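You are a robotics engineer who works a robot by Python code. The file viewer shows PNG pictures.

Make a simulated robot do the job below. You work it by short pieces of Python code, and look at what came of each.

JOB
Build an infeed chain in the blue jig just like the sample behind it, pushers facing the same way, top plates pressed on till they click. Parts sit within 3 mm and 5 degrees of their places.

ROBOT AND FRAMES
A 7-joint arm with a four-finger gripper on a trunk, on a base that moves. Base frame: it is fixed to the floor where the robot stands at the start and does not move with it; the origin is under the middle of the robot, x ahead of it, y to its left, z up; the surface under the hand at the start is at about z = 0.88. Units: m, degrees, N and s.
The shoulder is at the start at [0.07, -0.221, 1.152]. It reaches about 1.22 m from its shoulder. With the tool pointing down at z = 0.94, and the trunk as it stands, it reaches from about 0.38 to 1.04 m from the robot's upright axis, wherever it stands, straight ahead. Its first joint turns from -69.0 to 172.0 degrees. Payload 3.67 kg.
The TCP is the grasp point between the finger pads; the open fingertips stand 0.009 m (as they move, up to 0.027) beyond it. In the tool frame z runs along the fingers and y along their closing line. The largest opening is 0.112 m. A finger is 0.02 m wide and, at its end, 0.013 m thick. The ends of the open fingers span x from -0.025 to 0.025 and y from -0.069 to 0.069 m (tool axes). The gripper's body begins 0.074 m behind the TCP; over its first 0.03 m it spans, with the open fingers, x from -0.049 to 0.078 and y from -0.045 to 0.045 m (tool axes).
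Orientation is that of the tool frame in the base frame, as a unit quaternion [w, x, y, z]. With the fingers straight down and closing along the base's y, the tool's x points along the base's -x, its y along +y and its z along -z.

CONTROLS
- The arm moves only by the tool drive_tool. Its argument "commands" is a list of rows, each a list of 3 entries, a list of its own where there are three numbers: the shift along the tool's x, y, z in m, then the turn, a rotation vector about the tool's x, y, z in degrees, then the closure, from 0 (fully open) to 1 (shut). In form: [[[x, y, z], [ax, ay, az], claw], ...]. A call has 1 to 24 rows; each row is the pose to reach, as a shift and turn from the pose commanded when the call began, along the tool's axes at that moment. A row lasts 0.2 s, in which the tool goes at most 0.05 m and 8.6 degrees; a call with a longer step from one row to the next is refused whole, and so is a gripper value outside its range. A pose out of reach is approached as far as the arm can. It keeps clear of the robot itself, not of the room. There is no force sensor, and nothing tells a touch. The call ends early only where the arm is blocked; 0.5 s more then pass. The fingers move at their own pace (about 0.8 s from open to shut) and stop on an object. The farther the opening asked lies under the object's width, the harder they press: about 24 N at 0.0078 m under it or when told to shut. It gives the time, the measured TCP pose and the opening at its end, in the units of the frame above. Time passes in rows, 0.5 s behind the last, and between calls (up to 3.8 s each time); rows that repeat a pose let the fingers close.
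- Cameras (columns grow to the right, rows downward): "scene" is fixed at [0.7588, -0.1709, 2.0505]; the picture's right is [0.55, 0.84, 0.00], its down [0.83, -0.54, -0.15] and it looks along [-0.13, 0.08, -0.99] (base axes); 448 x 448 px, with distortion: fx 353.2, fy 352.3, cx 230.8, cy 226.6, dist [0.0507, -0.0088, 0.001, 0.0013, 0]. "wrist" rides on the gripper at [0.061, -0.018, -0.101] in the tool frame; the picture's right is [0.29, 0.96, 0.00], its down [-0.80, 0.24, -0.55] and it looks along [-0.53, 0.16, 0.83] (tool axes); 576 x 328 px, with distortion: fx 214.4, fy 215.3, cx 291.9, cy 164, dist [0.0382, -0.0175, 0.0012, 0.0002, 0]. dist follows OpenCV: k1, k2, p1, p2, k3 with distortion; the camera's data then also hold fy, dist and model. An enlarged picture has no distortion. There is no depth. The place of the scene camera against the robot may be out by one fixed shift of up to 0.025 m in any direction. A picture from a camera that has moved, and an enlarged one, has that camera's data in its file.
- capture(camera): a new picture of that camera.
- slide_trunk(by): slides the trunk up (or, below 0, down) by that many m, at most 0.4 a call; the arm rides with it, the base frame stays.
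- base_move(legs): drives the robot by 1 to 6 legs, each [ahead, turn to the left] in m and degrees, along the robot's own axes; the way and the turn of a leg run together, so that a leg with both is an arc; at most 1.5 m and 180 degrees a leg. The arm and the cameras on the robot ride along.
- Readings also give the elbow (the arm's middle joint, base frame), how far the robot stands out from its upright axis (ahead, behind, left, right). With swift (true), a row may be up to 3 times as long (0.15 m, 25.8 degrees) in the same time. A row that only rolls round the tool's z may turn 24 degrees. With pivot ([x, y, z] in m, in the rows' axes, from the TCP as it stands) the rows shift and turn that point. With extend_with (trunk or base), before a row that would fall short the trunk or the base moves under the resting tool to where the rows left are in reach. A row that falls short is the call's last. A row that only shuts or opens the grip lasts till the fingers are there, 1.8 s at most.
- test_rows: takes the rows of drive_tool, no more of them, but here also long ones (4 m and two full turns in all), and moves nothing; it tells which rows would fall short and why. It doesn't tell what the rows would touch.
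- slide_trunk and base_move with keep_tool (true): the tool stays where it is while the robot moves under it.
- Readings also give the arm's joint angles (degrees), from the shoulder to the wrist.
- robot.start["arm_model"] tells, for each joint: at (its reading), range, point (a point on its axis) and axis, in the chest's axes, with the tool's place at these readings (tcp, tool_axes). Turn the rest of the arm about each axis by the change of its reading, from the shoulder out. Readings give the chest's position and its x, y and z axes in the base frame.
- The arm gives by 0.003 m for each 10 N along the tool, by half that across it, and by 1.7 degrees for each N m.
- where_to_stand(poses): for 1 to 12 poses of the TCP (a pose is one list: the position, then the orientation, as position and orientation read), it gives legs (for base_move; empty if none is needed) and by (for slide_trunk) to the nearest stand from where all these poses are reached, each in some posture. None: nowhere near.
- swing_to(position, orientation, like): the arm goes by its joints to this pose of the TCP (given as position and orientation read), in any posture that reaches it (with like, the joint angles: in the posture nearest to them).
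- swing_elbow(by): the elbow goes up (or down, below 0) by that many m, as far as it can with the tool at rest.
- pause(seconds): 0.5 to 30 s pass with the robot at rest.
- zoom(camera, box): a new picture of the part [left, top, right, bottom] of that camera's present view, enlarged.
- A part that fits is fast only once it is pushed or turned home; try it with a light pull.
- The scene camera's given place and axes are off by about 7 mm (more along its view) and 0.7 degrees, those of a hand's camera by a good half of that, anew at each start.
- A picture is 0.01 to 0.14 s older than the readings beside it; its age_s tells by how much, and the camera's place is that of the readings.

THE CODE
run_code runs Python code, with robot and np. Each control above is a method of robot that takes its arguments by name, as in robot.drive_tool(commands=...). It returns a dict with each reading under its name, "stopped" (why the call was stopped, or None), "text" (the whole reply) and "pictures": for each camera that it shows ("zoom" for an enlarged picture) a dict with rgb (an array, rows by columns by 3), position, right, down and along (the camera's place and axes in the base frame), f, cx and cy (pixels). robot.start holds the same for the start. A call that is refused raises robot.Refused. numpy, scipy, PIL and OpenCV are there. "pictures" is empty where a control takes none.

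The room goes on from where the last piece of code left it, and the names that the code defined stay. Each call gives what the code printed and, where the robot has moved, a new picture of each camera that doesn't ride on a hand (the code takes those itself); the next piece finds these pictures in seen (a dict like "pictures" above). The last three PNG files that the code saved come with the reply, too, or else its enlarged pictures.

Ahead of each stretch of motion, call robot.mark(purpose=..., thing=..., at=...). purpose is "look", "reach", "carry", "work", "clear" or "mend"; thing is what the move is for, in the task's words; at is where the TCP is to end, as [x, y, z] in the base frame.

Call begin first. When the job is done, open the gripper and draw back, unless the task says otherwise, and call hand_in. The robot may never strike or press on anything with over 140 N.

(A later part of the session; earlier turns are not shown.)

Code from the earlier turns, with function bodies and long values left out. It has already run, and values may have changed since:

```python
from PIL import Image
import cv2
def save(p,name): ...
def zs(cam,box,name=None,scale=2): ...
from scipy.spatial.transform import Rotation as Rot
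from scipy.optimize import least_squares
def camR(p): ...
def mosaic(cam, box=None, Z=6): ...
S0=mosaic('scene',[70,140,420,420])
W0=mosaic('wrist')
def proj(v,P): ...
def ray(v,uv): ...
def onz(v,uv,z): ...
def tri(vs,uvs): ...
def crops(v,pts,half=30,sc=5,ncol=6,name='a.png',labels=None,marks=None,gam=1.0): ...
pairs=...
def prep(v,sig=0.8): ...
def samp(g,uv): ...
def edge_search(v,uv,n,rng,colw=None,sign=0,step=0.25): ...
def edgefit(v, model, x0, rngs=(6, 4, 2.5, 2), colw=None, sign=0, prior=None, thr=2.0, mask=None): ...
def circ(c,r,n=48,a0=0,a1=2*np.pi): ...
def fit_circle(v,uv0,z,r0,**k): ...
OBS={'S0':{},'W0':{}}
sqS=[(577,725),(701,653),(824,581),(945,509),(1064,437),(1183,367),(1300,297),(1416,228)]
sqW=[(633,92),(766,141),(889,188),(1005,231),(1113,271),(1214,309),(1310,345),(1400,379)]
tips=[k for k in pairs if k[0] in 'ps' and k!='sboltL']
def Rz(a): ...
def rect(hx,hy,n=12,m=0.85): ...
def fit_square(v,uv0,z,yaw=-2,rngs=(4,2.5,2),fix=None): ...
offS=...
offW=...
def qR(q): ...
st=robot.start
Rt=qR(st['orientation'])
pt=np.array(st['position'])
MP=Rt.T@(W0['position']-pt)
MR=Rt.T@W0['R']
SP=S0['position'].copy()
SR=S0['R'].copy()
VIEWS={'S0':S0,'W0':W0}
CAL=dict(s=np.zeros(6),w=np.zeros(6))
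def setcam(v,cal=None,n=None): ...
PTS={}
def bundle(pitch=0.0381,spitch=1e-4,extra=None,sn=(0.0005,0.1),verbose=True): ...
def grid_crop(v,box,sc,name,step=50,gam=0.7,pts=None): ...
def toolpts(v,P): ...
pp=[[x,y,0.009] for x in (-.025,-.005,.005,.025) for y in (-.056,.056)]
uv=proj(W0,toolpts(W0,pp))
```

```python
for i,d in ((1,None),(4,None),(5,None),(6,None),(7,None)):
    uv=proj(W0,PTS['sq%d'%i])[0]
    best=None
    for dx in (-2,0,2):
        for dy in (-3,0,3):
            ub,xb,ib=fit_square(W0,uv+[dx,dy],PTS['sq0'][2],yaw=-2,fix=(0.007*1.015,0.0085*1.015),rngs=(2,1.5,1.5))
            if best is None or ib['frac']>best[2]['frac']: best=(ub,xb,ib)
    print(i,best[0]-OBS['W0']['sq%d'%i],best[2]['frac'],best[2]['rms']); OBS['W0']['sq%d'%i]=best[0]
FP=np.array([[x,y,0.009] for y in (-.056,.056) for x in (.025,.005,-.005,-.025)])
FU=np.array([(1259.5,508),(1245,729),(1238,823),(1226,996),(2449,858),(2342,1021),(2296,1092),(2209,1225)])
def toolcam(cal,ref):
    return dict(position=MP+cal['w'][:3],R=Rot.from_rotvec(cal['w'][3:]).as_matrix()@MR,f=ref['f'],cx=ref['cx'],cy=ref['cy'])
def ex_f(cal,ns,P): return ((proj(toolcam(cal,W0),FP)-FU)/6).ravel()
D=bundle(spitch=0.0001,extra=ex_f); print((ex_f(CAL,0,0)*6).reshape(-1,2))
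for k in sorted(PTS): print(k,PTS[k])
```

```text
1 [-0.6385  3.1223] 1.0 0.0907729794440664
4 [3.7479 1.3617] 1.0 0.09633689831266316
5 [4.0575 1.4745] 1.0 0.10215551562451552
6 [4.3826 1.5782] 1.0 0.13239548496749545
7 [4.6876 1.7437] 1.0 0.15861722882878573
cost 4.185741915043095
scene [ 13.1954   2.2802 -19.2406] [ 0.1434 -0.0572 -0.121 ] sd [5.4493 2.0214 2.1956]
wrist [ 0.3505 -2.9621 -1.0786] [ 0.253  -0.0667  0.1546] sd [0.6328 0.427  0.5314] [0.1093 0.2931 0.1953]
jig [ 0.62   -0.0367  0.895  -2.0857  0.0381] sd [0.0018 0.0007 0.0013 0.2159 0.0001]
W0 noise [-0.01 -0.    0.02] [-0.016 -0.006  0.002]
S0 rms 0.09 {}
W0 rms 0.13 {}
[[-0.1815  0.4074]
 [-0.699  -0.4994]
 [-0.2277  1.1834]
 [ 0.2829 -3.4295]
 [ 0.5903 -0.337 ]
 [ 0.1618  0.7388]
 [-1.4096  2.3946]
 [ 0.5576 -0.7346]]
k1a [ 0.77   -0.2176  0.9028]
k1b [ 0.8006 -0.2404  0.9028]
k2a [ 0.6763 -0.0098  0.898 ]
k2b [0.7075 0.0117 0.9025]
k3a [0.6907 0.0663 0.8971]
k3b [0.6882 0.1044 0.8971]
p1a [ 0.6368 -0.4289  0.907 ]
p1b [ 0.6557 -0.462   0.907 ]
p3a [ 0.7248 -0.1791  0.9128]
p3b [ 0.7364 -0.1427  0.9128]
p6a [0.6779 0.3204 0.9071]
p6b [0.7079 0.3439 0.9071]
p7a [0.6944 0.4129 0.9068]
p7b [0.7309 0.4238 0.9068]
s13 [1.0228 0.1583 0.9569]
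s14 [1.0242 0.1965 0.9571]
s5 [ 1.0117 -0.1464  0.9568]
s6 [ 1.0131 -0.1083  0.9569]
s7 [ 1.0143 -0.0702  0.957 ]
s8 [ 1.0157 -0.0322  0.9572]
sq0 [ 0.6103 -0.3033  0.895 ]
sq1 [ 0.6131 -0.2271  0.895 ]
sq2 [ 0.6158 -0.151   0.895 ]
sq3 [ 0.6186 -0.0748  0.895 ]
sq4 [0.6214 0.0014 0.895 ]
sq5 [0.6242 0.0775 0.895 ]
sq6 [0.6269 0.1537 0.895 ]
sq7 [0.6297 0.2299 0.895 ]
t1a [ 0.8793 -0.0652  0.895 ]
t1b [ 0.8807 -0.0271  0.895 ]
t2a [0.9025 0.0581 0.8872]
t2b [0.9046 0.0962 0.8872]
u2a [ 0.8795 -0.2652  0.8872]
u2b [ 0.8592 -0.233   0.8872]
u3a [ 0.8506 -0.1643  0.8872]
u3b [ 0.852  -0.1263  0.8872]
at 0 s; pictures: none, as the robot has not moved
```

```python
PITCH=0.0381;HP=PITCH/2
def stadium(r,n=20,m=14):
    P1,T1=circ([HP,0,0],r,n,-np.pi/2,np.pi/2);P2,T2=circ([-HP,0,0],r,n,np.pi/2,3*np.pi/2)
    t=np.linspace(-HP,HP,m);o=np.ones(m)
    return np.concatenate([P1,P2,np.stack([t,r*o,0*o],1),np.stack([t,-r*o,0*o],1)]),np.concatenate([T1,T2,np.stack([-o,0*o,0*o],1),np.stack([o,0*o,0*o],1)])
def holes2(r,n=28):
    a=circ([HP,0,0],r,n);b=circ([-HP,0,0],r,n);return np.concatenate([a[0],b[0]]),np.concatenate([a[1],b[1]])
def poseR(yaw,pitch=0,roll=0): return Rot.from_euler('ZYX',[yaw,pitch,roll],degrees=True).as_matrix()
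def mvfit(items,x0,rngs=(5,3,2,1.5),prior=None,thr=1.5):
    # items: list of (view, model, kwargs)
    x=np.array(x0,float)
    for rng in rngs:
        E=[]
        for v,model,kw in items:
            P,T=model(x); uv=proj(v,P); t=proj(v,P+T*1e-4)-uv; t/=np.linalg.norm(t,axis=1)[:,None]; n=np.stack([-t[:,1],t[:,0]],1)
            s,m=edge_search(v,uv,n,rng*kw.get('k',1),kw.get('colw'),kw.get('sign',0))
            w=np.clip(m/max(np.percentile(m,60),1e-3),0,1)*(m>kw.get('thr',thr))*kw.get('w',1)
            if 'mask' in kw: w=w*kw['mask'](uv,P)
            E.append((uv+s[:,None]*n,n,w))
        def res(y):
            r=[((proj(v,model(y)[0])-tg)*n).sum(1)*w/kw.get('k',1) for (v,model,kw),(tg,n,w) in zip(items,E)]
            if prior is not None: r.append(np.array(prior(y),float))
            return np.concatenate(r)
        sol=least_squares(res,x,loss='cauchy',f_scale=max(0.4,rng/5),x_scale='jac');x=sol.x
    infos=[]
    for (v,model,kw),(tg,n,w) in zip(items,E):
        uv=proj(v,model(x)[0]); r=((uv-tg)*n).sum(1)/kw.get('k',1); good=(w>0.3*kw.get('w',1))&(np.abs(r)<0.8)
        infos.append(dict(uv=uv,good=good,frac=round(float(good.mean()),2),rms=round(float(np.sqrt(np.mean(r[good]**2))) if good.any() else 9,2),v=v))
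    return x,infos
def overlay(infos,size=480,pad=20,gam=0.7):
    v=infos[0]['v']; uv=np.concatenate([i['uv'] for i in infos]); good=np.concatenate([i['good'] for i in infos])
    c=(uv.min(0)+uv.max(0))/2; h=(uv.max(0)-uv.min(0)).max()/2+pad; sc=size/2/h
    M=np.array([[sc,0,size/2-sc*c[0]],[0,sc,size/2-sc*c[1]]]); im=cv2.warpAffine(v['rgb'],M,(size,size),flags=cv2.INTER_CUBIC)
    im=(255*(im/255.)**gam).astype(np.uint8)
    for p,g in zip(uv,good):
        q=(p-c)*sc+size/2; cv2.circle(im,(int(q[0]*16),int(q[1]*16)),18,(255,0,0) if g else (0,80,255),-1,cv2.LINE_AA,4)
    return im
def sheet(ims,name='a.png',ncol=3):
    ims=list(ims)
    while len(ims)%ncol: ims.append(ims[0]*0)
    Image.fromarray(np.vstack([np.hstack(ims[i:i+ncol]) for i in range(0,len(ims),ncol)])).save(name)
def abpose(k):
    a,b=PTS[k+'a'],PTS[k+'b']; d=b-a; return (a+b)/2,np.degrees(np.arctan2(d[1],d[0]))
ims=[]
for k,dz in (('p3',-0.025),('p6',-0.025),('p1',-0.025),('t1',0),('t2',0),('k1',0)):
    c,yaw=abpose(k)
    def model(x):
        P,T=stadium(x[4]);R=poseR(x[3]);return P@R.T+x[:3],T@R.T
    kw=dict(colw=[1,0,-.5],sign=-1) if k[0]=='t' else {}
    x,inf=mvfit([(S0,model,kw),(W0,model,kw)],[c[0],c[1],c[2]+dz,yaw,0.009],prior=lambda x:[(x[0]-c[0])/1e-4,(x[1]-c[1])/1e-4])
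    print(k,x,[(i['frac'],i['rms']) for i in inf],c); ims+=[overlay(inf[:1],400),overlay(inf[1:],400)]
sheet(ims,ncol=4)
```

```text
p3 [ 0.7306 -0.1609  0.8868 72.5303  0.0089] [(1.0, 0.17), (0.87, 0.27)] [ 0.7306 -0.1609  0.9128]
p6 [ 0.6932  0.3327  0.8806 38.1075  0.009 ] [(0.81, 0.27), (0.79, 0.32)] [0.6929 0.3321 0.9071]
p1 [  0.6463  -0.4455   0.8809 -60.0863   0.0088] [(0.94, 0.37), (0.82, 0.34)] [ 0.6462 -0.4455  0.907 ]
t1 [ 0.8801 -0.0462  0.8949 87.9641  0.0091] [(1.0, 0.21), (1.0, 0.24)] [ 0.88   -0.0462  0.895 ]
t2 [ 0.9035  0.0772  0.8871 86.8282  0.009 ] [(1.0, 0.15), (1.0, 0.26)] [0.9035 0.0772 0.8872]
k1 [  0.7844  -0.229    0.9045 -36.5197   0.0092] [(0.71, 0.38), (0.68, 0.4)] [ 0.7853 -0.229   0.9028]
at 0 s; pictures: a.png
```

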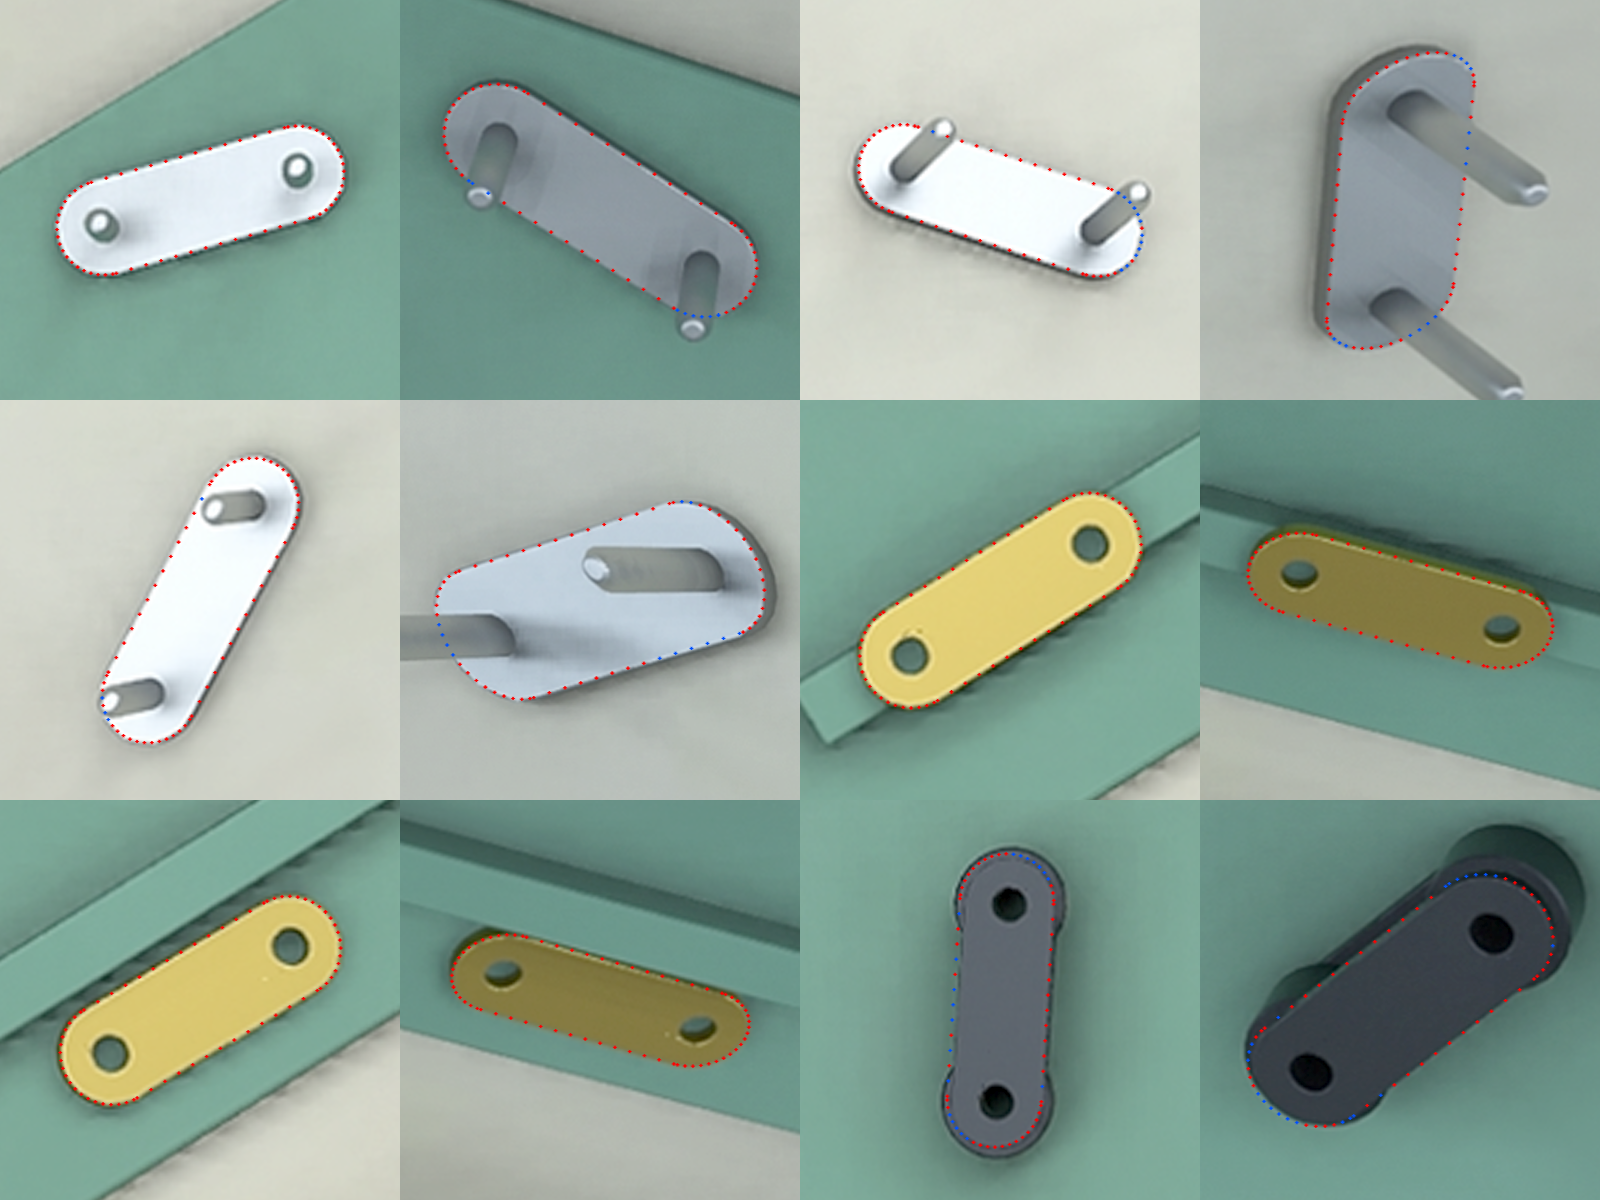

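```python
def ortho(v,xr,yr,z,res=0.0005,name=None,gam=0.8):
    # plan view: up = +x, left = +y
    xs=np.arange(xr[1],xr[0],-res);ys=np.arange(yr[1],yr[0],-res)
    X,Y=np.meshgrid(xs,ys,indexing='ij'); uv=proj(v,np.stack([X.ravel(),Y.ravel(),np.full(X.size,z)],1)).reshape(X.shape+(2,)).astype(np.float32)
    im=cv2.remap(v['rgb'],uv,None,cv2.INTER_CUBIC); im=(255*(im/255.)**gam).astype(np.uint8)
    st=0.05 if (xr[1]-xr[0])>0.25 else 0.01
    for x in np.arange(np.ceil(xr[0]/st)*st,xr[1],st):
        r=int((xr[1]-x)/res);cv2.line(im,(0,r),(10,r),(255,0,0),1);cv2.putText(im,'%.2f'%x,(12,r+4),0,0.4,(255,0,0),1)
    for y in np.arange(np.ceil(yr[0]/st)*st,yr[1],st):
        c=int((yr[1]-y)/res);cv2.line(im,(c,0),(c,10),(255,0,0),1);cv2.putText(im,'%.2f'%y,(c-16,22),0,0.4,(255,0,0),1)
    if name: Image.fromarray(im).save(name)
    return im
ortho(S0,(0.5,1.13),(-0.62,0.52),0.885,0.0006,'a.png')
ZT=0.8778;ZM=0.8838
init={'p1':((409,898),(372,963),ZT+.003),'p2':((585,564),(578,633),ZT+.003),'p3':((890,780),(958,762),ZM+.003),'p4':((1208,1053),(1178,1122),ZT+.003),'p5':((1649,763),(1657,836),ZT+.003),'p6':((1592,219),(1657,241),ZT+.003),'p7':((1741,156),(1797,200),ZT+.003),
'k1':((874,891),(869,966),.9028),'k2':((1103,531),(1169,555),.900),'k3':((1234,477),(1289,436),.8971),'k4':((162,825),(149,898),.8971),'k5':((597,1438),(611,1516),.8971),'k6':((1920,315),(1957,375),.8971),
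't1':((1229,907),(1290,870),.895),'t2':((1442,815),(1503,779),.8872),'t3':((1558,693),(1629,693),.895),'t4':((1654,643),(1713,607),.895),
'u1':((719,1197),(776,1244),.8872),'u2':((912,1119),(942,1052),.8872),'u3':((1042,965),(1104,927),.8872)}
def part_items(v,k,zfun=None,k_=1):
    # x = x,y,z,yaw,pitch,roll ; z is that of the plate's top face
    def tf(PT):
        def model(x):
            R=poseR(x[3],x[4],x[5]);return PT[0]@R.T+x[:3],PT[1]@R.T
        return model
    if k[0]=='p': return [(v,tf(stadium(0.0089)),dict(k=k_))]
    if k[0]=='k': return [(v,tf(holes2(0.00315)),dict(sign=1,k=k_))]
    return [(v,tf(holes2(0.0032)),dict(colw=[1,0,0],sign=1,k=k_)),(v,tf(stadium(0.00905)),dict(colw=[1,0,-.5],sign=-1,k=k_))]
PART={};ims=[]
for k,(a,b,z) in init.items():
    A,B=onz(S0,[a,b],z);c=(A+B)/2;yaw=np.degrees(np.arctan2(*(B-A)[1::-1]))
    x,inf=mvfit(part_items(S0,k),[*c,yaw,0,0],prior=lambda x:[(x[2]-z)/1e-5,x[4]/.01,x[5]/.01])
    PART[k]=x;print(k,x[:4],round(np.linalg.norm(B-A),4),[(i['frac'],i['rms']) for i in inf]);ims.append(overlay(inf,300))
sheet(ims,'b.png',5)
```

```text
p1 [  0.6461  -0.4457   0.8808 -60.2821] 0.0387 [(0.85, 0.31)]
p2 [  0.5501  -0.2664   0.8808 -38.1882] 0.038 [(0.96, 0.28)]
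p3 [ 0.7306 -0.1608  0.8868 72.4577] 0.0377 [(1.0, 0.17)]
p4 [  0.9476  -0.1328   0.8808 -58.2075] 0.039 [(0.96, 0.26)]
p5 [  0.9587   0.1594   0.8808 -30.7936] 0.0391 [(0.84, 0.29)]
p6 [ 0.693   0.3325  0.8808 38.0262] 0.0381 [(0.91, 0.29)]
p7 [ 0.7129  0.4184  0.8808 16.6515] 0.0396 [(0.87, 0.21)]
k1 [  0.7853  -0.229    0.9028 -36.5876] 0.0386 [(1.0, 0.24)]
k2 [ 0.6918  0.001   0.9    35.8029] 0.0378 [(0.96, 0.32)]
k3 [ 0.6894  0.0854  0.8971 93.7418] 0.0379 [(1.0, 0.34)]
k4 [  0.549   -0.5267   0.8971 -40.3375] 0.0383 [(1.0, 0.26)]
k5 [  0.9403  -0.4906   0.8971 -20.7351] 0.0382 [(1.0, 0.27)]
k6 [ 0.8413  0.4314  0.8971 -4.9395] 0.0382 [(1.0, 0.15)]
t1 [ 0.8801 -0.0462  0.895  88.0284] 0.0379 [(1.0, 0.23), (1.0, 0.18)]
t2 [ 0.9035  0.0772  0.8872 86.8116] 0.0385 [(1.0, 0.22), (1.0, 0.18)]
t3 [ 0.8927  0.1618  0.895  57.1226] 0.0381 [(1.0, 0.18), (1.0, 0.19)]
t4 [ 0.89    0.224   0.895  87.7345] 0.0382 [(1.0, 0.24), (1.0, 0.15)]
u1 [ 0.8751 -0.3644  0.8872 18.4819] 0.0381 [(1.0, 0.27), (0.88, 0.34)]
u2 [  0.8694  -0.2491   0.8872 122.1979] 0.0376 [(1.0, 0.26), (0.93, 0.29)]
u3 [ 0.8513 -0.1453  0.8872 88.0053] 0.0385 [(1.0, 0.26), (0.91, 0.22)]
at 0 s; pictures: a.png, b.png
```

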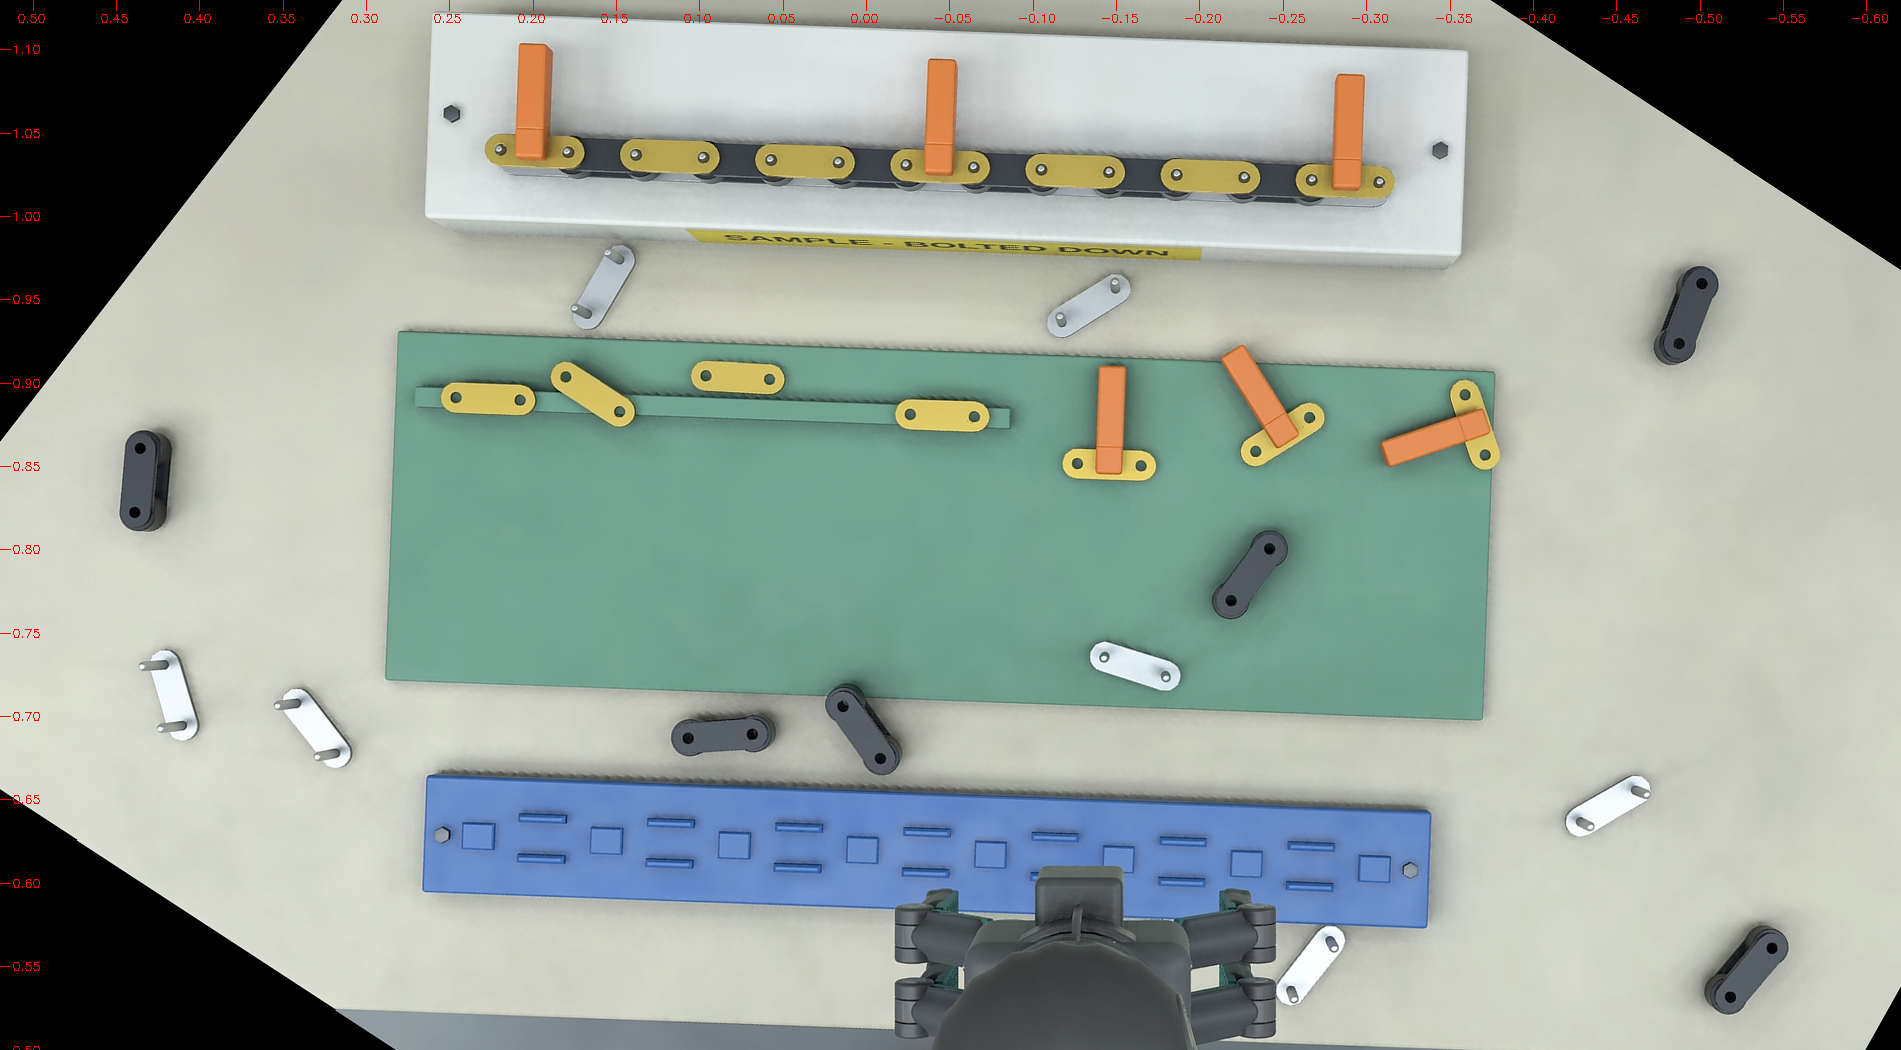

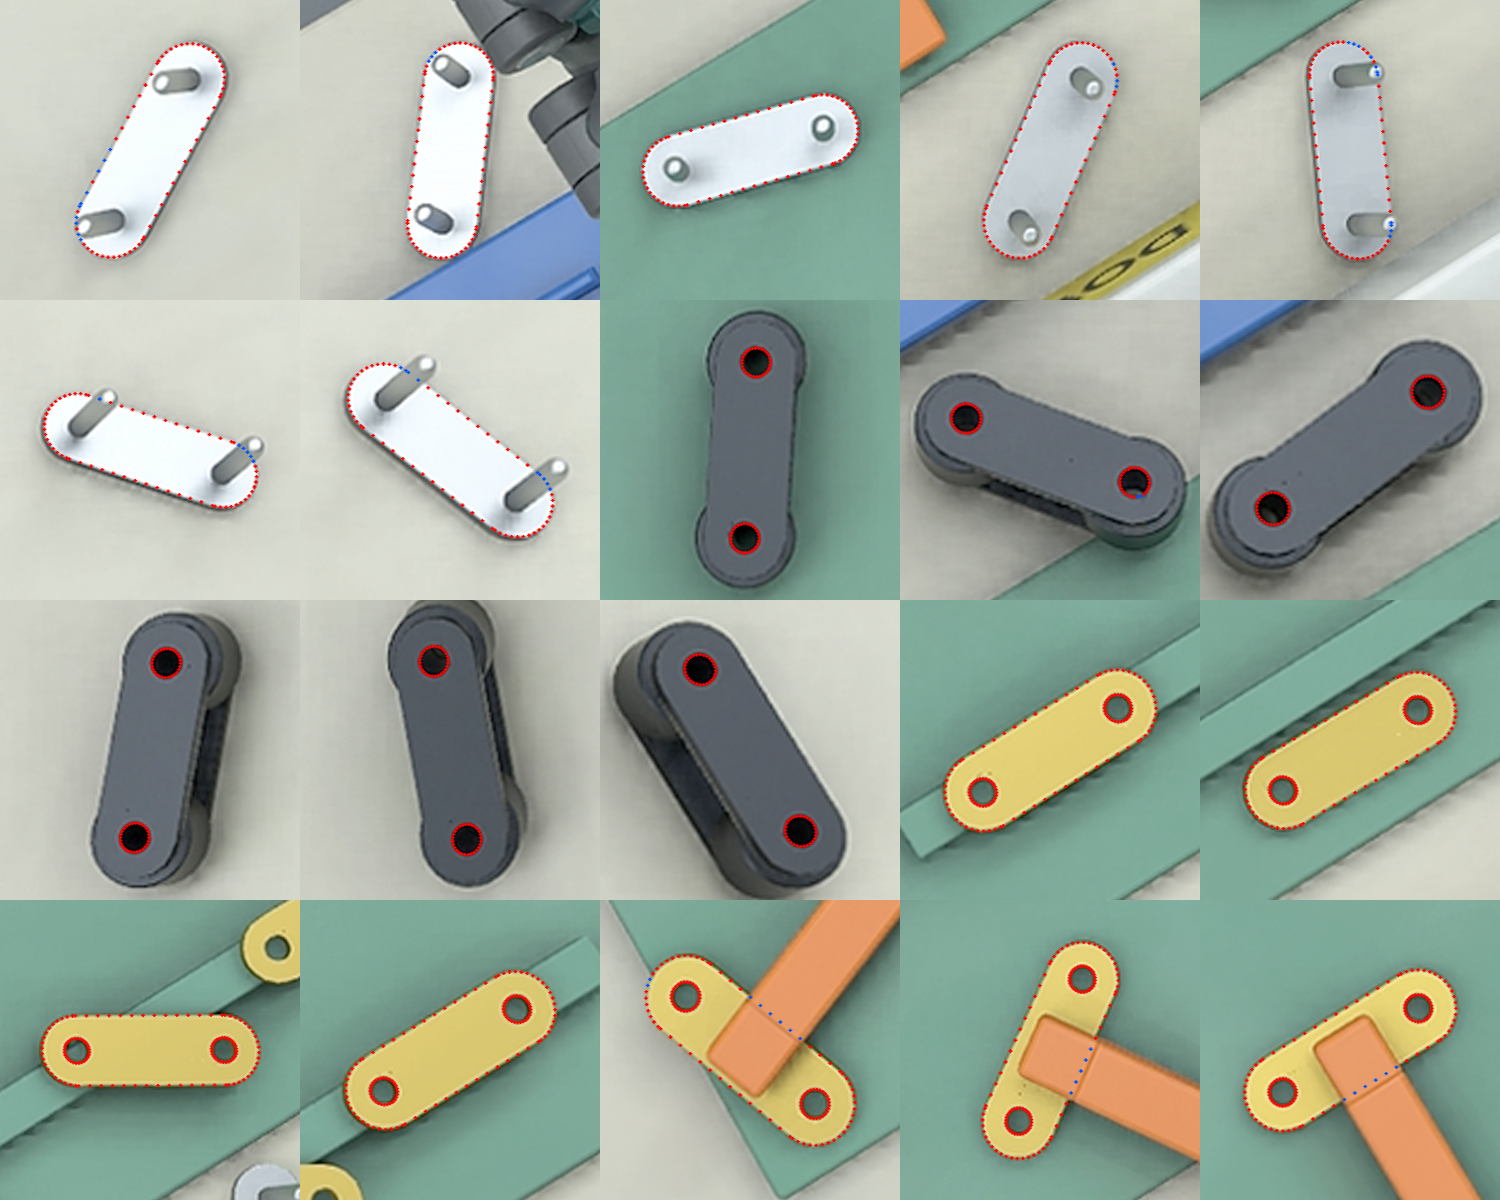

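```python
def toolR(psi,tilt=0,roll=0):
    # tool x at heading psi, z down; tilt about tool y, roll about tool x
    c,s=np.cos(np.radians(psi)),np.sin(np.radians(psi))
    R=np.array([[c,s,0],[s,-c,0],[0,0,-1.]])
    return R@Rot.from_euler('YX',[tilt,roll],degrees=True).as_matrix()
def Rq(R):
    q=Rot.from_matrix(R).as_quat();return [float(q[3]),float(q[0]),float(q[1]),float(q[2])]
CMD=dict(p=np.array(robot.start['position'],float),R=qR(robot.start['orientation']),c=0.0)
def row(p,R,c,ref=None):
    ref=ref or CMD
    return [[float(a) for a in ref['R'].T@(np.array(p)-ref['p'])],[float(a) for a in np.degrees(Rot.from_matrix(ref['R'].T@R).as_rotvec())],float(c)]
tests={'p1':120,'p2':142,'p3':72,'p4':122,'p5':149,'p6':218,'p7':197,'k4':140,'k5':159,'k6':175,'t4':88,'t2':177,'u1':288}
for k,psi in tests.items():
    r=robot.test_rows(commands=[row([*PART[k][:2],1.0],toolR(psi),0),row([*PART[k][:2],0.915],toolR(psi),0)])
    print(k,r['text'])
for psi in (88,268):
  for y in (-0.265,0.19):
    r=robot.test_rows(commands=[row([0.62,y,1.0],toolR(psi),0),row([0.62,y,0.93],toolR(psi),0)]);print(psi,y,r['text'])
print(robot.where_to_stand(poses=[[float(PART[k][0]),float(PART[k][1]),0.915]+Rq(toolR(psi)) for k,psi in list(tests.items())[:12]])['text'])
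```

```text
p1 every row is in reach
p2 every row is in reach
p3 every row is in reach
p4 every row is in reach
p5 every row is in reach
p6 every row is in reach
p7 every row is in reach
k4 every row is in reach
k5 every row is in reach
k6 would fall short: row 1, 2 (row 1: joint 2 at its end (1 is at the shoulder); short by 0.043 m and 0.0 degrees; no clear posture reaches the last pose from here; it does with the base 0.2 m ahead and 0.0 to the left; it does with the tool turned by [19.0, -23.0, 0.0] degrees about the base axes; with extend_with the robot looks for a place from which the rows are in reach)
t4 every row is in reach
t2 every row is in reach
u1 every row is in reach
88 -0.265 every row is in reach
88 0.19 every row is in reach
268 -0.265 every row is in reach
268 0.19 every row is in reach
legs: [[0.0, 45.0], [0.2121, 0.0], [0.0, -45.0]]
by: 0.1
at 0 s; pictures: scene
```

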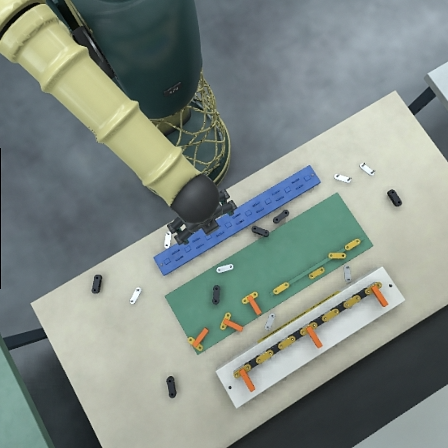

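```python
AM=robot.start['arm_model']; A_at=np.array(AM['at']);A_rng=np.array(AM['range']);A_pt=np.array(AM['point']);A_ax=np.array(AM['axis']);A_ax/=np.linalg.norm(A_ax,axis=1)[:,None]
A_tcp=np.array(AM['tcp']);A_R=np.array(AM['tool_axes']).T
def fk(q):
    R=np.eye(3);t=np.zeros(3)
    for i in range(7):
        Ri=Rot.from_rotvec(A_ax[i]*np.radians(q[i]-A_at[i])).as_matrix(); ti=A_pt[i]-Ri@A_pt[i]
        t=t+R@ti;R=R@Ri
    return R@A_tcp+t,R@A_R
def ik(p,R,head=0,q0=None,chest=(0,0,1.1515)):
    B=Rz(head);pc=B.T@(np.array(p)-chest);Rc=B.T@R;q0=A_at if q0 is None else q0
    def res(q):
        a,b=fk(q);m=np.minimum(q-A_rng[:,0],A_rng[:,1]-q)
        return np.r_[(a-pc)*1000,np.degrees(Rot.from_matrix(b.T@Rc).as_rotvec())*3,np.maximum(0,12-m)*0.05,(q-q0)*0.002]
    s=least_squares(res,np.clip(q0,A_rng[:,0]+.5,A_rng[:,1]-.5),bounds=(A_rng[:,0],A_rng[:,1]));return s.x,np.linalg.norm(s.fun[:6])
for head in (0,12,20):
    print('head',head)
    for k,psi in list(tests.items())+[('j0',88),('j6',88),('j0',268),('j6',268)]:
        xy=PART[k][:2] if k in PART else {'j0':(0.612,-0.265),'j6':(0.628,0.192)}[k]
        q0=A_at.copy();q0[6]=np.clip(15-(psi-180),-160,160)
        q,e=ik([*xy,0.93],toolR(psi),head,q0);print(' ',k,psi,np.round(q),round(e,1))
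```

```text
head 0
  p1 120 [148.  23. -10. 112. -25. -33.  60.] 0.0
  p2 142 [152.   8.  -2. 131. -17. -21.  48.] 0.0
  p3 72 [140.   1.   8. 106. -11. -35. 122.] 0.0
  p4 122 [121.  -1.  10.  65.  -9. -56.  69.] 0.0
  p5 149 [105. -11.  41.  39. -38. -74.  66.] 0.0
  p6 218 [113. -12.  60.  76. -56. -65.  36.] 0.0
  p7 197 [ 94. -17.  84.  59. -83. -86.  58.] 0.0
  k4 140 [156.  29. -22. 119. -31. -30.  35.] 0.0
  k5 159 [119.  22.   4.  58. -16. -61.  12.] 0.0
  k6 175 [ 90. -23.  90.  35. -90. -84.  63.] 21.7
  t4 88 [109. -12.  46.  51. -43. -70. 138.] 0.0
  t2 177 [121. -11.  20.  64. -14. -57.  30.] 0.0
  u1 288 [ 128.   15.    3.   79.  -16.  -50. -107.] 0.0
  j0 88 [148.   8.  -0. 123. -16. -26. 102.] 0.0
  j6 88 [135. -11.  40. 101. -31. -41. 153.] 0.0
  j0 268 [148.   8.  -0. 123. -16. -26. -78.] 0.0
  j6 268 [135. -11.  40. 101. -31. -41. -27.] 0.0
head 12
  p1 120 [157.  30. -26. 117. -27. -31.  59.] 0.0
  p2 142 [156.  14. -16. 136. -18. -18.  47.] 0.0
  p3 72 [144.  10.  -3. 112. -13. -31. 123.] 0.0
  p4 122 [126.  11.   3.  75. -11. -51.  70.] 0.0
  p5 149 [117.  -8.   9.  56.  -5. -61.  57.] 0.0
  p6 218 [128. -11.  35.  85. -27. -49.  23.] 0.0
  p7 197 [117. -11.  47.  70. -42. -61.  52.] 0.0
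  k4 140 [158.  25. -44. 123.  -3. -25.   6.] 0.0
  k5 159 [128.  35.  -5.  67. -20. -57.  13.] 0.0
  k6 175 [100. -12.  62.  40. -60. -79.  64.] 0.0
  t4 88 [121. -11.  14.  65.  -8. -57. 125.] 0.0
  t2 177 [126.  -4.   8.  75.  -6. -51.  26.] 0.0
  u1 288 [ 136.   27.   -7.   87.  -19.  -46. -106.] 0.0
  j0 88 [153.  15. -14. 129. -18. -23. 102.] 0.0
  j6 88 [142. -11.  24. 108. -11. -34. 139.] 0.0
  j0 268 [153.  15. -14. 128. -18. -23. -78.] 0.0
  j6 268 [142. -11.  24. 108. -11. -34. -41.] 0.0
head 20
  p1 120 [158.  27. -41. 119.  -9. -27.  41.] 0.0
  p2 142 [158.  14. -28. 139.  -4. -15.  31.] 0.0
  p3 72 [147.  15. -11. 116. -14. -29. 122.] 0.0
  p4 122 [131.  19.  -3.  81. -13. -48.  70.] 0.0
  p5 149 [121.  -0.   5.  64.  -6. -57.  57.] 0.0
  p6 218 [134. -11.  22.  91. -12. -43.  14.] 0.0
  p7 197 [125. -11.  30.  77. -23. -52.  44.] 0.0
  k4 140 [158.  24. -57. 124.  14. -25. -13.] 0.0
  k5 159 [136.  43. -13.  71. -23. -55.  14.] 0.0
  k6 175 [114. -11.  27.  52. -22. -65.  56.] 0.0
  t4 88 [125.  -6.   7.  72.  -3. -52. 122.] 0.0
  t2 177 [129.   4.   3.  82.  -6. -48.  26.] 0.0
  u1 288 [ 142.   34.  -16.   91.  -21.  -45. -106.] 0.0
  j0 88 [157.  19. -24. 132. -19. -21. 100.] 0.0
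  j6 88 [145. -11.  14. 113.   1. -30. 128.] 0.0
  j0 268 [157.  19. -24. 132. -19. -21. -80.] 0.0
  j6 268 [145. -11.  14. 113.   1. -30. -52.] 0.0
at 0 s; pictures: none, as the robot has not moved
```

```python
robot.mark(purpose='reach',thing='chain parts and blue jig (one stand for all)',at=[0.635,0.033,1.22])
r=robot.base_move(legs=[[0.0,16.0]]); print(r['text']); LAST=r
def tiles2view(tiles,F=None):
    t=tiles[0];F=F or (353.2*6 if t['rgb'].shape[0]==448 else 214.4*6)
    lo=np.min([[-t['cx']/t['f'],-t['cy']/t['f']] for t in tiles],0)
    hi=np.max([[(t['rgb'].shape[1]-t['cx'])/t['f'],(t['rgb'].shape[0]-t['cy'])/t['f']] for t in tiles],0)
    cx,cy=-lo*F; w,h=((hi-lo)*F).astype(int)
    acc=np.zeros((h,w,3),np.float32); ws=np.zeros((h,w),np.float32)
    for t in tiles:
        s=F/t['f']; M=np.array([[s,0,cx-s*t['cx']],[0,s,cy-s*t['cy']]]); hh,ww=t['rgb'].shape[:2]
        wt=(np.minimum.outer(np.minimum(np.arange(hh),np.arange(hh)[::-1]),np.minimum(np.arange(ww),np.arange(ww)[::-1])).astype(np.float32)+0.01)**2
        a=cv2.warpAffine(t['rgb'],M,(w,h),flags=cv2.INTER_CUBIC,borderMode=cv2.BORDER_REPLICATE).astype(np.float32); b=cv2.warpAffine(wt,M,(w,h))
        acc+=a*b[...,None]; ws+=b
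    rgb=(acc/np.maximum(ws,1e-9)[...,None]).clip(0,255).astype(np.uint8); t=tiles[0]
    return dict(rgb=rgb,f=F,cx=cx,cy=cy,position=np.array(t['position']),R=camR(t),cam='scene' if t['rgb'].shape[0]==448 else 'wrist',valid=ws>0)
w=robot.capture(camera='wrist');print(w.keys());p=w['pictures']['wrist'];save(p,'a.png')
Rt=qR(r['orientation']);print(Rt.T@(p['position']-r['position']),MP); print(Rt.T@camR(p)-MR)
```

```text
time_s: 1.6
position: [0.6339, 0.0343, 1.2201]
orientation: [0.0, -0.139, 0.99, 0.0]
grip_width: 0.112
joint angles: [169.3, 3.8, 12.2, 111.1, -6.8, -59.3, 14.8]
elbow: [0.2624, -0.1841, 1.6549]
trunk travel left (down, up): [-0.6, 0.24]
robot x, y, heading: [-0.0035, 0.0017, 15.6]
stands out: [0.681, 0.28, 0.3, 0.316]
chest position: [-0.0007, 0.0002, 1.1515]
chest axes: [[0.9614, 0.2751, -0.0003], [-0.2751, 0.9614, -0.0001], [0.0003, 0.0002, 1.0]]
dict_keys(['stopped', 'text', 'taken', 'pictures'])
[ 0.0593 -0.0188 -0.1017] [ 0.0612 -0.018  -0.1008]
[[ 0.0004  0.      0.0002]
 [-0.0001  0.0003  0.0003]
 [-0.0002  0.0001  0.0001]]
at 2 s; pictures: scene, a.png
```

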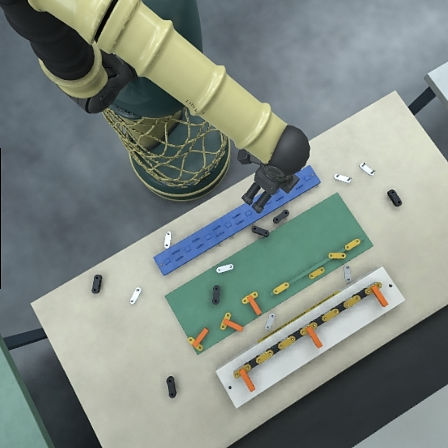

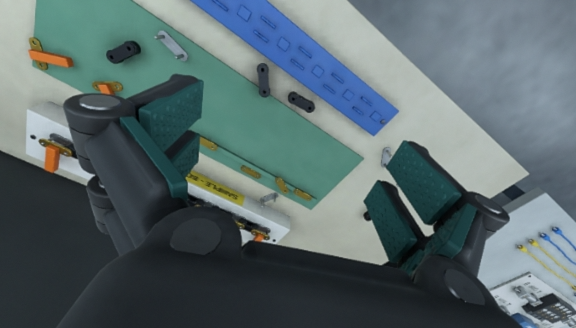

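```python
def tcp_from(p):
    tR=camR(p)@MR.T; return np.array(p['position'])-tR@MP,tR
def eul(R):
    psi=np.degrees(np.arctan2(R[1,0],R[0,0]))%360; e=Rot.from_matrix(toolR(psi).T@R).as_euler('YXZ',degrees=True); return np.array([psi,e[0],e[1]])
for i in range(2):
    w=robot.capture(camera='wrist');a,b=tcp_from(w['pictures']['wrist']);print(a,eul(b),w['pictures']['wrist']['age_s'])
def addview(name,v):
    v['p0']=v['position'].copy(); v['R0']=v['R'].copy()
    if v['cam']=='wrist':
        v['tR']=v['R0']@MR.T; v['tp']=v['p0']-v['tR']@MP
    setcam(v); VIEWS[name]=v; return v
W1=addview('W1',mosaic('wrist',[20,0,420,260]))
print(np.ptp([t['position'] for t in W1['tiles']],axis=0))
Image.fromarray(W1['rgb']).resize((W1['rgb'].shape[1]*3//4,W1['rgb'].shape[0]*3//4),Image.LANCZOS).save('a.png')
```

```text
[0.6359 0.0341 1.221 ] [196.0106   0.0107  -0.007 ] 0.023
[0.6359 0.0341 1.221 ] [196.0106   0.0107  -0.007 ] 0.023
[0. 0. 0.]
at 2 s; pictures: a.png
```

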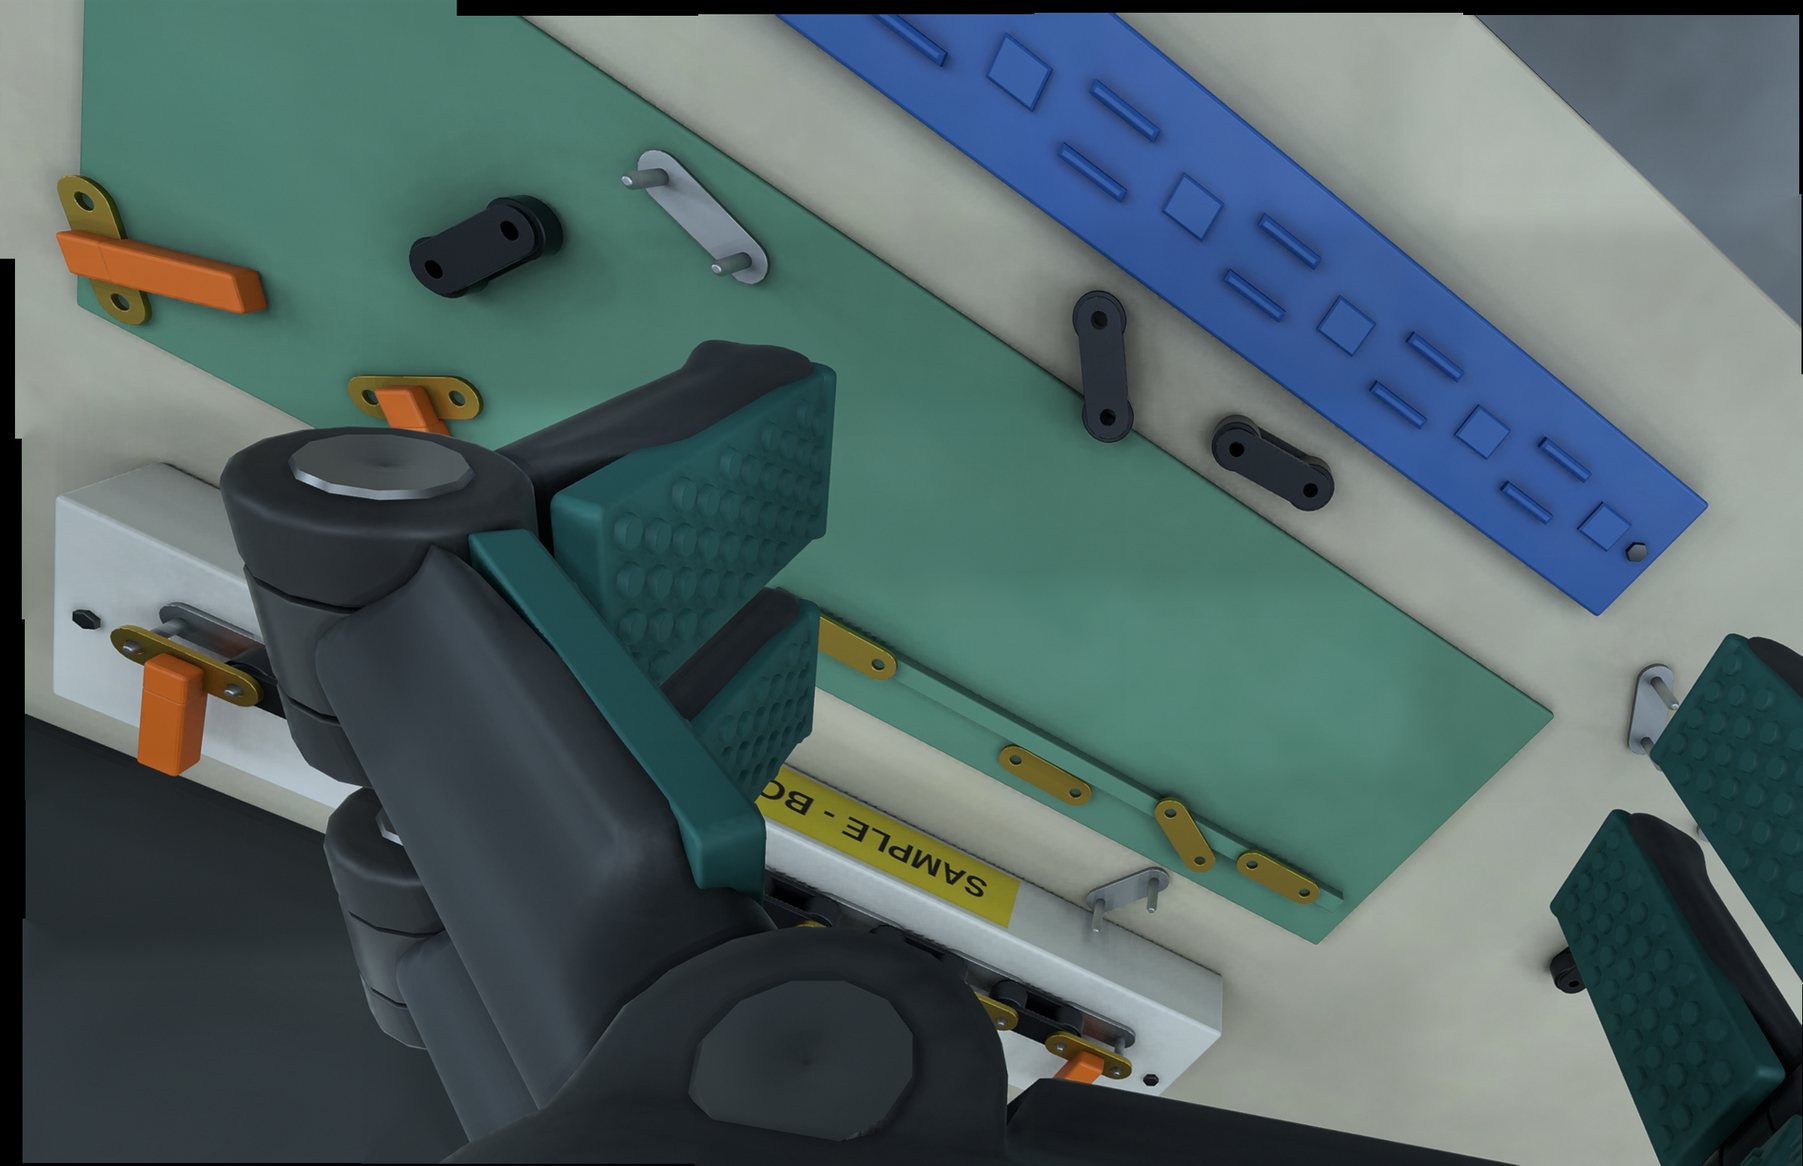

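```python
for k in ('t3','t4','u1','k4','k5','k6'):
    x=PART[k]
    for s,e in ((-1,'a'),(1,'b')):
        P=x[:3]+poseR(x[3])@[s*HP,0,0]
        kw=dict(sign=1) if k[0]=='k' else dict(colw=[1,0,0],sign=1)
        u,_,i=fit_circle(S0,proj(S0,P)[0],P[2],0.0032,**kw); OBS['S0'][k+e]=u; PTS[k+e]=P
GONE=set()
def lm_model(k):
    if k.startswith('sq'):
        P,T=rect(0.007,0.0085);R=Rz(CAL['jig'][3]);return P@R.T+PTS[k],T@R.T,dict(sign=-1)
    P,T=circ(PTS[k],0.0032,32); return P,T,(dict(sign=1) if k[0]=='k' else dict(colw=[1,0,0],sign=1))
def inview(v,uv,m=3):
    h,w=v['rgb'].shape[:2]; ok=(uv[:,0]>m)&(uv[:,1]>m)&(uv[:,0]<w-m)&(uv[:,1]<h-m)
    if 'valid' in v:
        ij=np.clip(uv.astype(int),0,[w-1,h-1]); ok&=v['valid'][ij[:,1],ij[:,0]]
    return ok
def escore(v,P,T,kw,shifts):
    g=prep(v);uv=proj(v,P);t=proj(v,P+T*1e-4)-uv;t/=np.linalg.norm(t,axis=1)[:,None];n=np.stack([-t[:,1],t[:,0]],1)
    U=proj(v,(P[None]+shifts[:,None]).reshape(-1,3)).reshape(len(shifts),len(P),2)
    d=(samp(g,U+1.2*n)-samp(g,U-1.2*n))/2.4
    m=d@np.array(kw.get('colw',[.58,.58,.58]),float); s=kw.get('sign',0)
    m=np.abs(m) if s==0 else np.maximum(0,s*m)
    return np.sqrt(np.minimum(m,kw.get('cap',12))).mean(1)
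def grid2(r,st):
    a=np.arange(-r,r+st/2,st);X,Y=np.meshgrid(a,a);return np.stack([X.ravel(),Y.ravel(),0*X.ravel()],1)
def observe(name,r=0.004,keys=None,minfrac=0.88,verbose=True):
    v=VIEWS[name];o={}
    for k in (keys or PTS):
        if not(k.startswith('sq') or k[0] in 'ktu') or k[:-1] in GONE or k in GONE: continue
        P,T,kw=lm_model(k)
        if ((P-v['position'])@v['R'][:,2]).min()<0.03 or not inview(v,proj(v,P)).all(): continue
        px=np.linalg.norm(PTS[k]-v['position'])/v['f']
        G=grid2(r,max(px*1.0,0.00015));sc=escore(v,P,T,kw,G);d=G[sc.argmax()]
        kk=max(1,0.0003/px)
        x,inf=mvfit([(v,lambda x:(P+[x[0],x[1],0],T),dict(kw,thr=0.7,k=kk))],d[:2],rngs=(2,1.5))
        if inf[0]['frac']>=minfrac and inf[0]['rms']<0.42: o[k]=proj(v,PTS[k]+[x[0],x[1],0])[0]
        if verbose: print(k,np.round(x*1e3,2),inf[0]['frac'],inf[0]['rms'],'ok' if k in o else '',end=' | ')
    OBS[name]=o;return o
observe('W1');print()
def ex_f(cal,ns,P):
    r=list(((proj(toolcam(cal,W0),FP)-FU)/4).ravel())
    lev=[('u3a','t2a'),('u2a','t2b'),('u1a','t2b'),('t1a','t4b'),('p1a','p7a'),('p6a','p7a'),('s5','s14')]
    r+=[(P[a][2]-P[b][2])/0.0002 for a,b in lev if a in P and b in P]
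    return np.array(r)
D=bundle(spitch=0.0003,extra=ex_f,sn=(0.001,0.05))
for k in sorted(PTS): print(k,PTS[k],end=' ')
```

```text
k1a [0.74 0.03] 1.0 0.28 ok | k1b [0.87 0.02] 1.0 0.23 ok | k2a [0.04 0.27] 0.59 0.36  | k2b [0.81 0.57] 0.69 0.27  | k3a [0.41 0.65] 1.0 0.18 ok | k3b [0.34 0.72] 1.0 0.2 ok | t1a [0.54 3.85] 0.31 0.32  | t1b [0.87 0.57] 1.0 0.14 ok | t2a [0.66 0.76] 1.0 0.21 ok | t2b [0.84 0.86] 1.0 0.21 ok | u2a [0.88 0.3 ] 0.88 0.23 ok | u2b [0.96 0.36] 1.0 0.19 ok | u3a [ 0.39 -0.78] 0.31 0.27  | u3b [ 2.92 -2.2 ] 0.44 0.36  | sq3 [0.36 0.44] 1.0 0.13 ok | sq4 [0.29 0.55] 1.0 0.09 ok | sq5 [0.27 0.7 ] 1.0 0.09 ok | sq6 [0.25 1.06] 1.0 0.12 ok | sq7 [0.18 1.31] 1.0 0.18 ok | t3a [0.95 0.99] 1.0 0.21 ok | t3b [1.03 1.17] 1.0 0.31 ok | t4a [0.84 1.09] 0.97 0.34 ok | t4b [0.76 1.26] 1.0 0.32 ok | u1a [0.92 0.18] 1.0 0.3 ok | u1b [0.98 0.16] 1.0 0.22 ok | k6a [2.51 0.11] 0.62 0.36  | k6b [0.47 1.63] 0.59 0.32  | 
cost 6.818933742571014
scene [ 15.1768   2.3192 -17.4086] [ 0.1388  0.0264 -0.1366] sd [3.8992 1.8781 4.2759]
wrist [ 0.316  -2.8762 -1.1343] [ 0.2746 -0.0396  0.1901] sd [0.4184 0.2688 0.3398] [0.0594 0.1879 0.1369]
jig [ 0.62   -0.0364  0.8947 -2.1028  0.0382] sd [0.0013 0.0008 0.0026 0.141  0.0002]
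W0 noise [0.08 0.02 0.56] [0.001 0.003 0.019]
W1 noise [-0.13 -0.03 -0.49] [-0.004 -0.007 -0.019]
S0 rms 0.1 {}
W0 rms 0.14 {}
W1 rms 0.12 {}
k1a [ 0.7702 -0.2178  0.9026] k1b [ 0.8009 -0.2406  0.9026] k2a [ 0.6765 -0.0095  0.8977] k2b [0.7077 0.012  0.9021] k3a [0.6909 0.0667 0.8968] k3b [0.6884 0.1049 0.8968] k4a [ 0.5345 -0.5143  0.8971] k4b [ 0.5635 -0.539   0.8971] k5a [ 0.9225 -0.4838  0.8971] k5b [ 0.9581 -0.4973  0.8971] k6a [0.8223 0.433  0.8971] k6b [0.8603 0.4298 0.8971] p1a [ 0.6367 -0.4295  0.9066] p1b [ 0.6557 -0.4627  0.9066] p3a [ 0.725  -0.1791  0.9124] p3b [ 0.7366 -0.1427  0.9124] p6a [0.6782 0.3214 0.9066] p6b [0.7082 0.345  0.9066] p7a [0.6948 0.4139 0.9066] p7b [0.7314 0.4248 0.9066] s13 [1.0237 0.1588 0.9565] s14 [1.0252 0.1971 0.9565] s5 [ 1.0125 -0.1465  0.9565] s6 [ 1.014  -0.1083  0.9565] s7 [ 1.0151 -0.0701  0.9566] s8 [ 1.0166 -0.032   0.9568] sq0 [ 0.6102 -0.3036  0.8947] sq1 [ 0.613  -0.2273  0.8947] sq2 [ 0.6158 -0.1509  0.8947] sq3 [ 0.6186 -0.0746  0.8947] sq4 [0.6214 0.0018 0.8947] sq5 [0.6242 0.0781 0.8947] sq6 [0.6271 0.1544 0.8947] sq7 [0.6299 0.2308 0.8947] t1a [ 0.8799 -0.0651  0.8946] t1b [ 0.8813 -0.0269  0.8946] t2a [0.9031 0.0585 0.8867] t2b [0.9052 0.0966 0.8867] t3a [0.8829 0.1462 0.8948] t3b [0.9036 0.1782 0.8948] t4a [0.8899 0.2055 0.8946] t4b [0.8914 0.2437 0.8946] u1a [ 0.8575 -0.3709  0.8867] u1b [ 0.8937 -0.3588  0.8867] u2a [ 0.88   -0.2655  0.8867] u2b [ 0.8598 -0.2332  0.8867] u3a [ 0.8511 -0.1644  0.8867] u3b [ 0.8525 -0.1262  0.8867]
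at 2 s; pictures: none, as the robot has not moved
```

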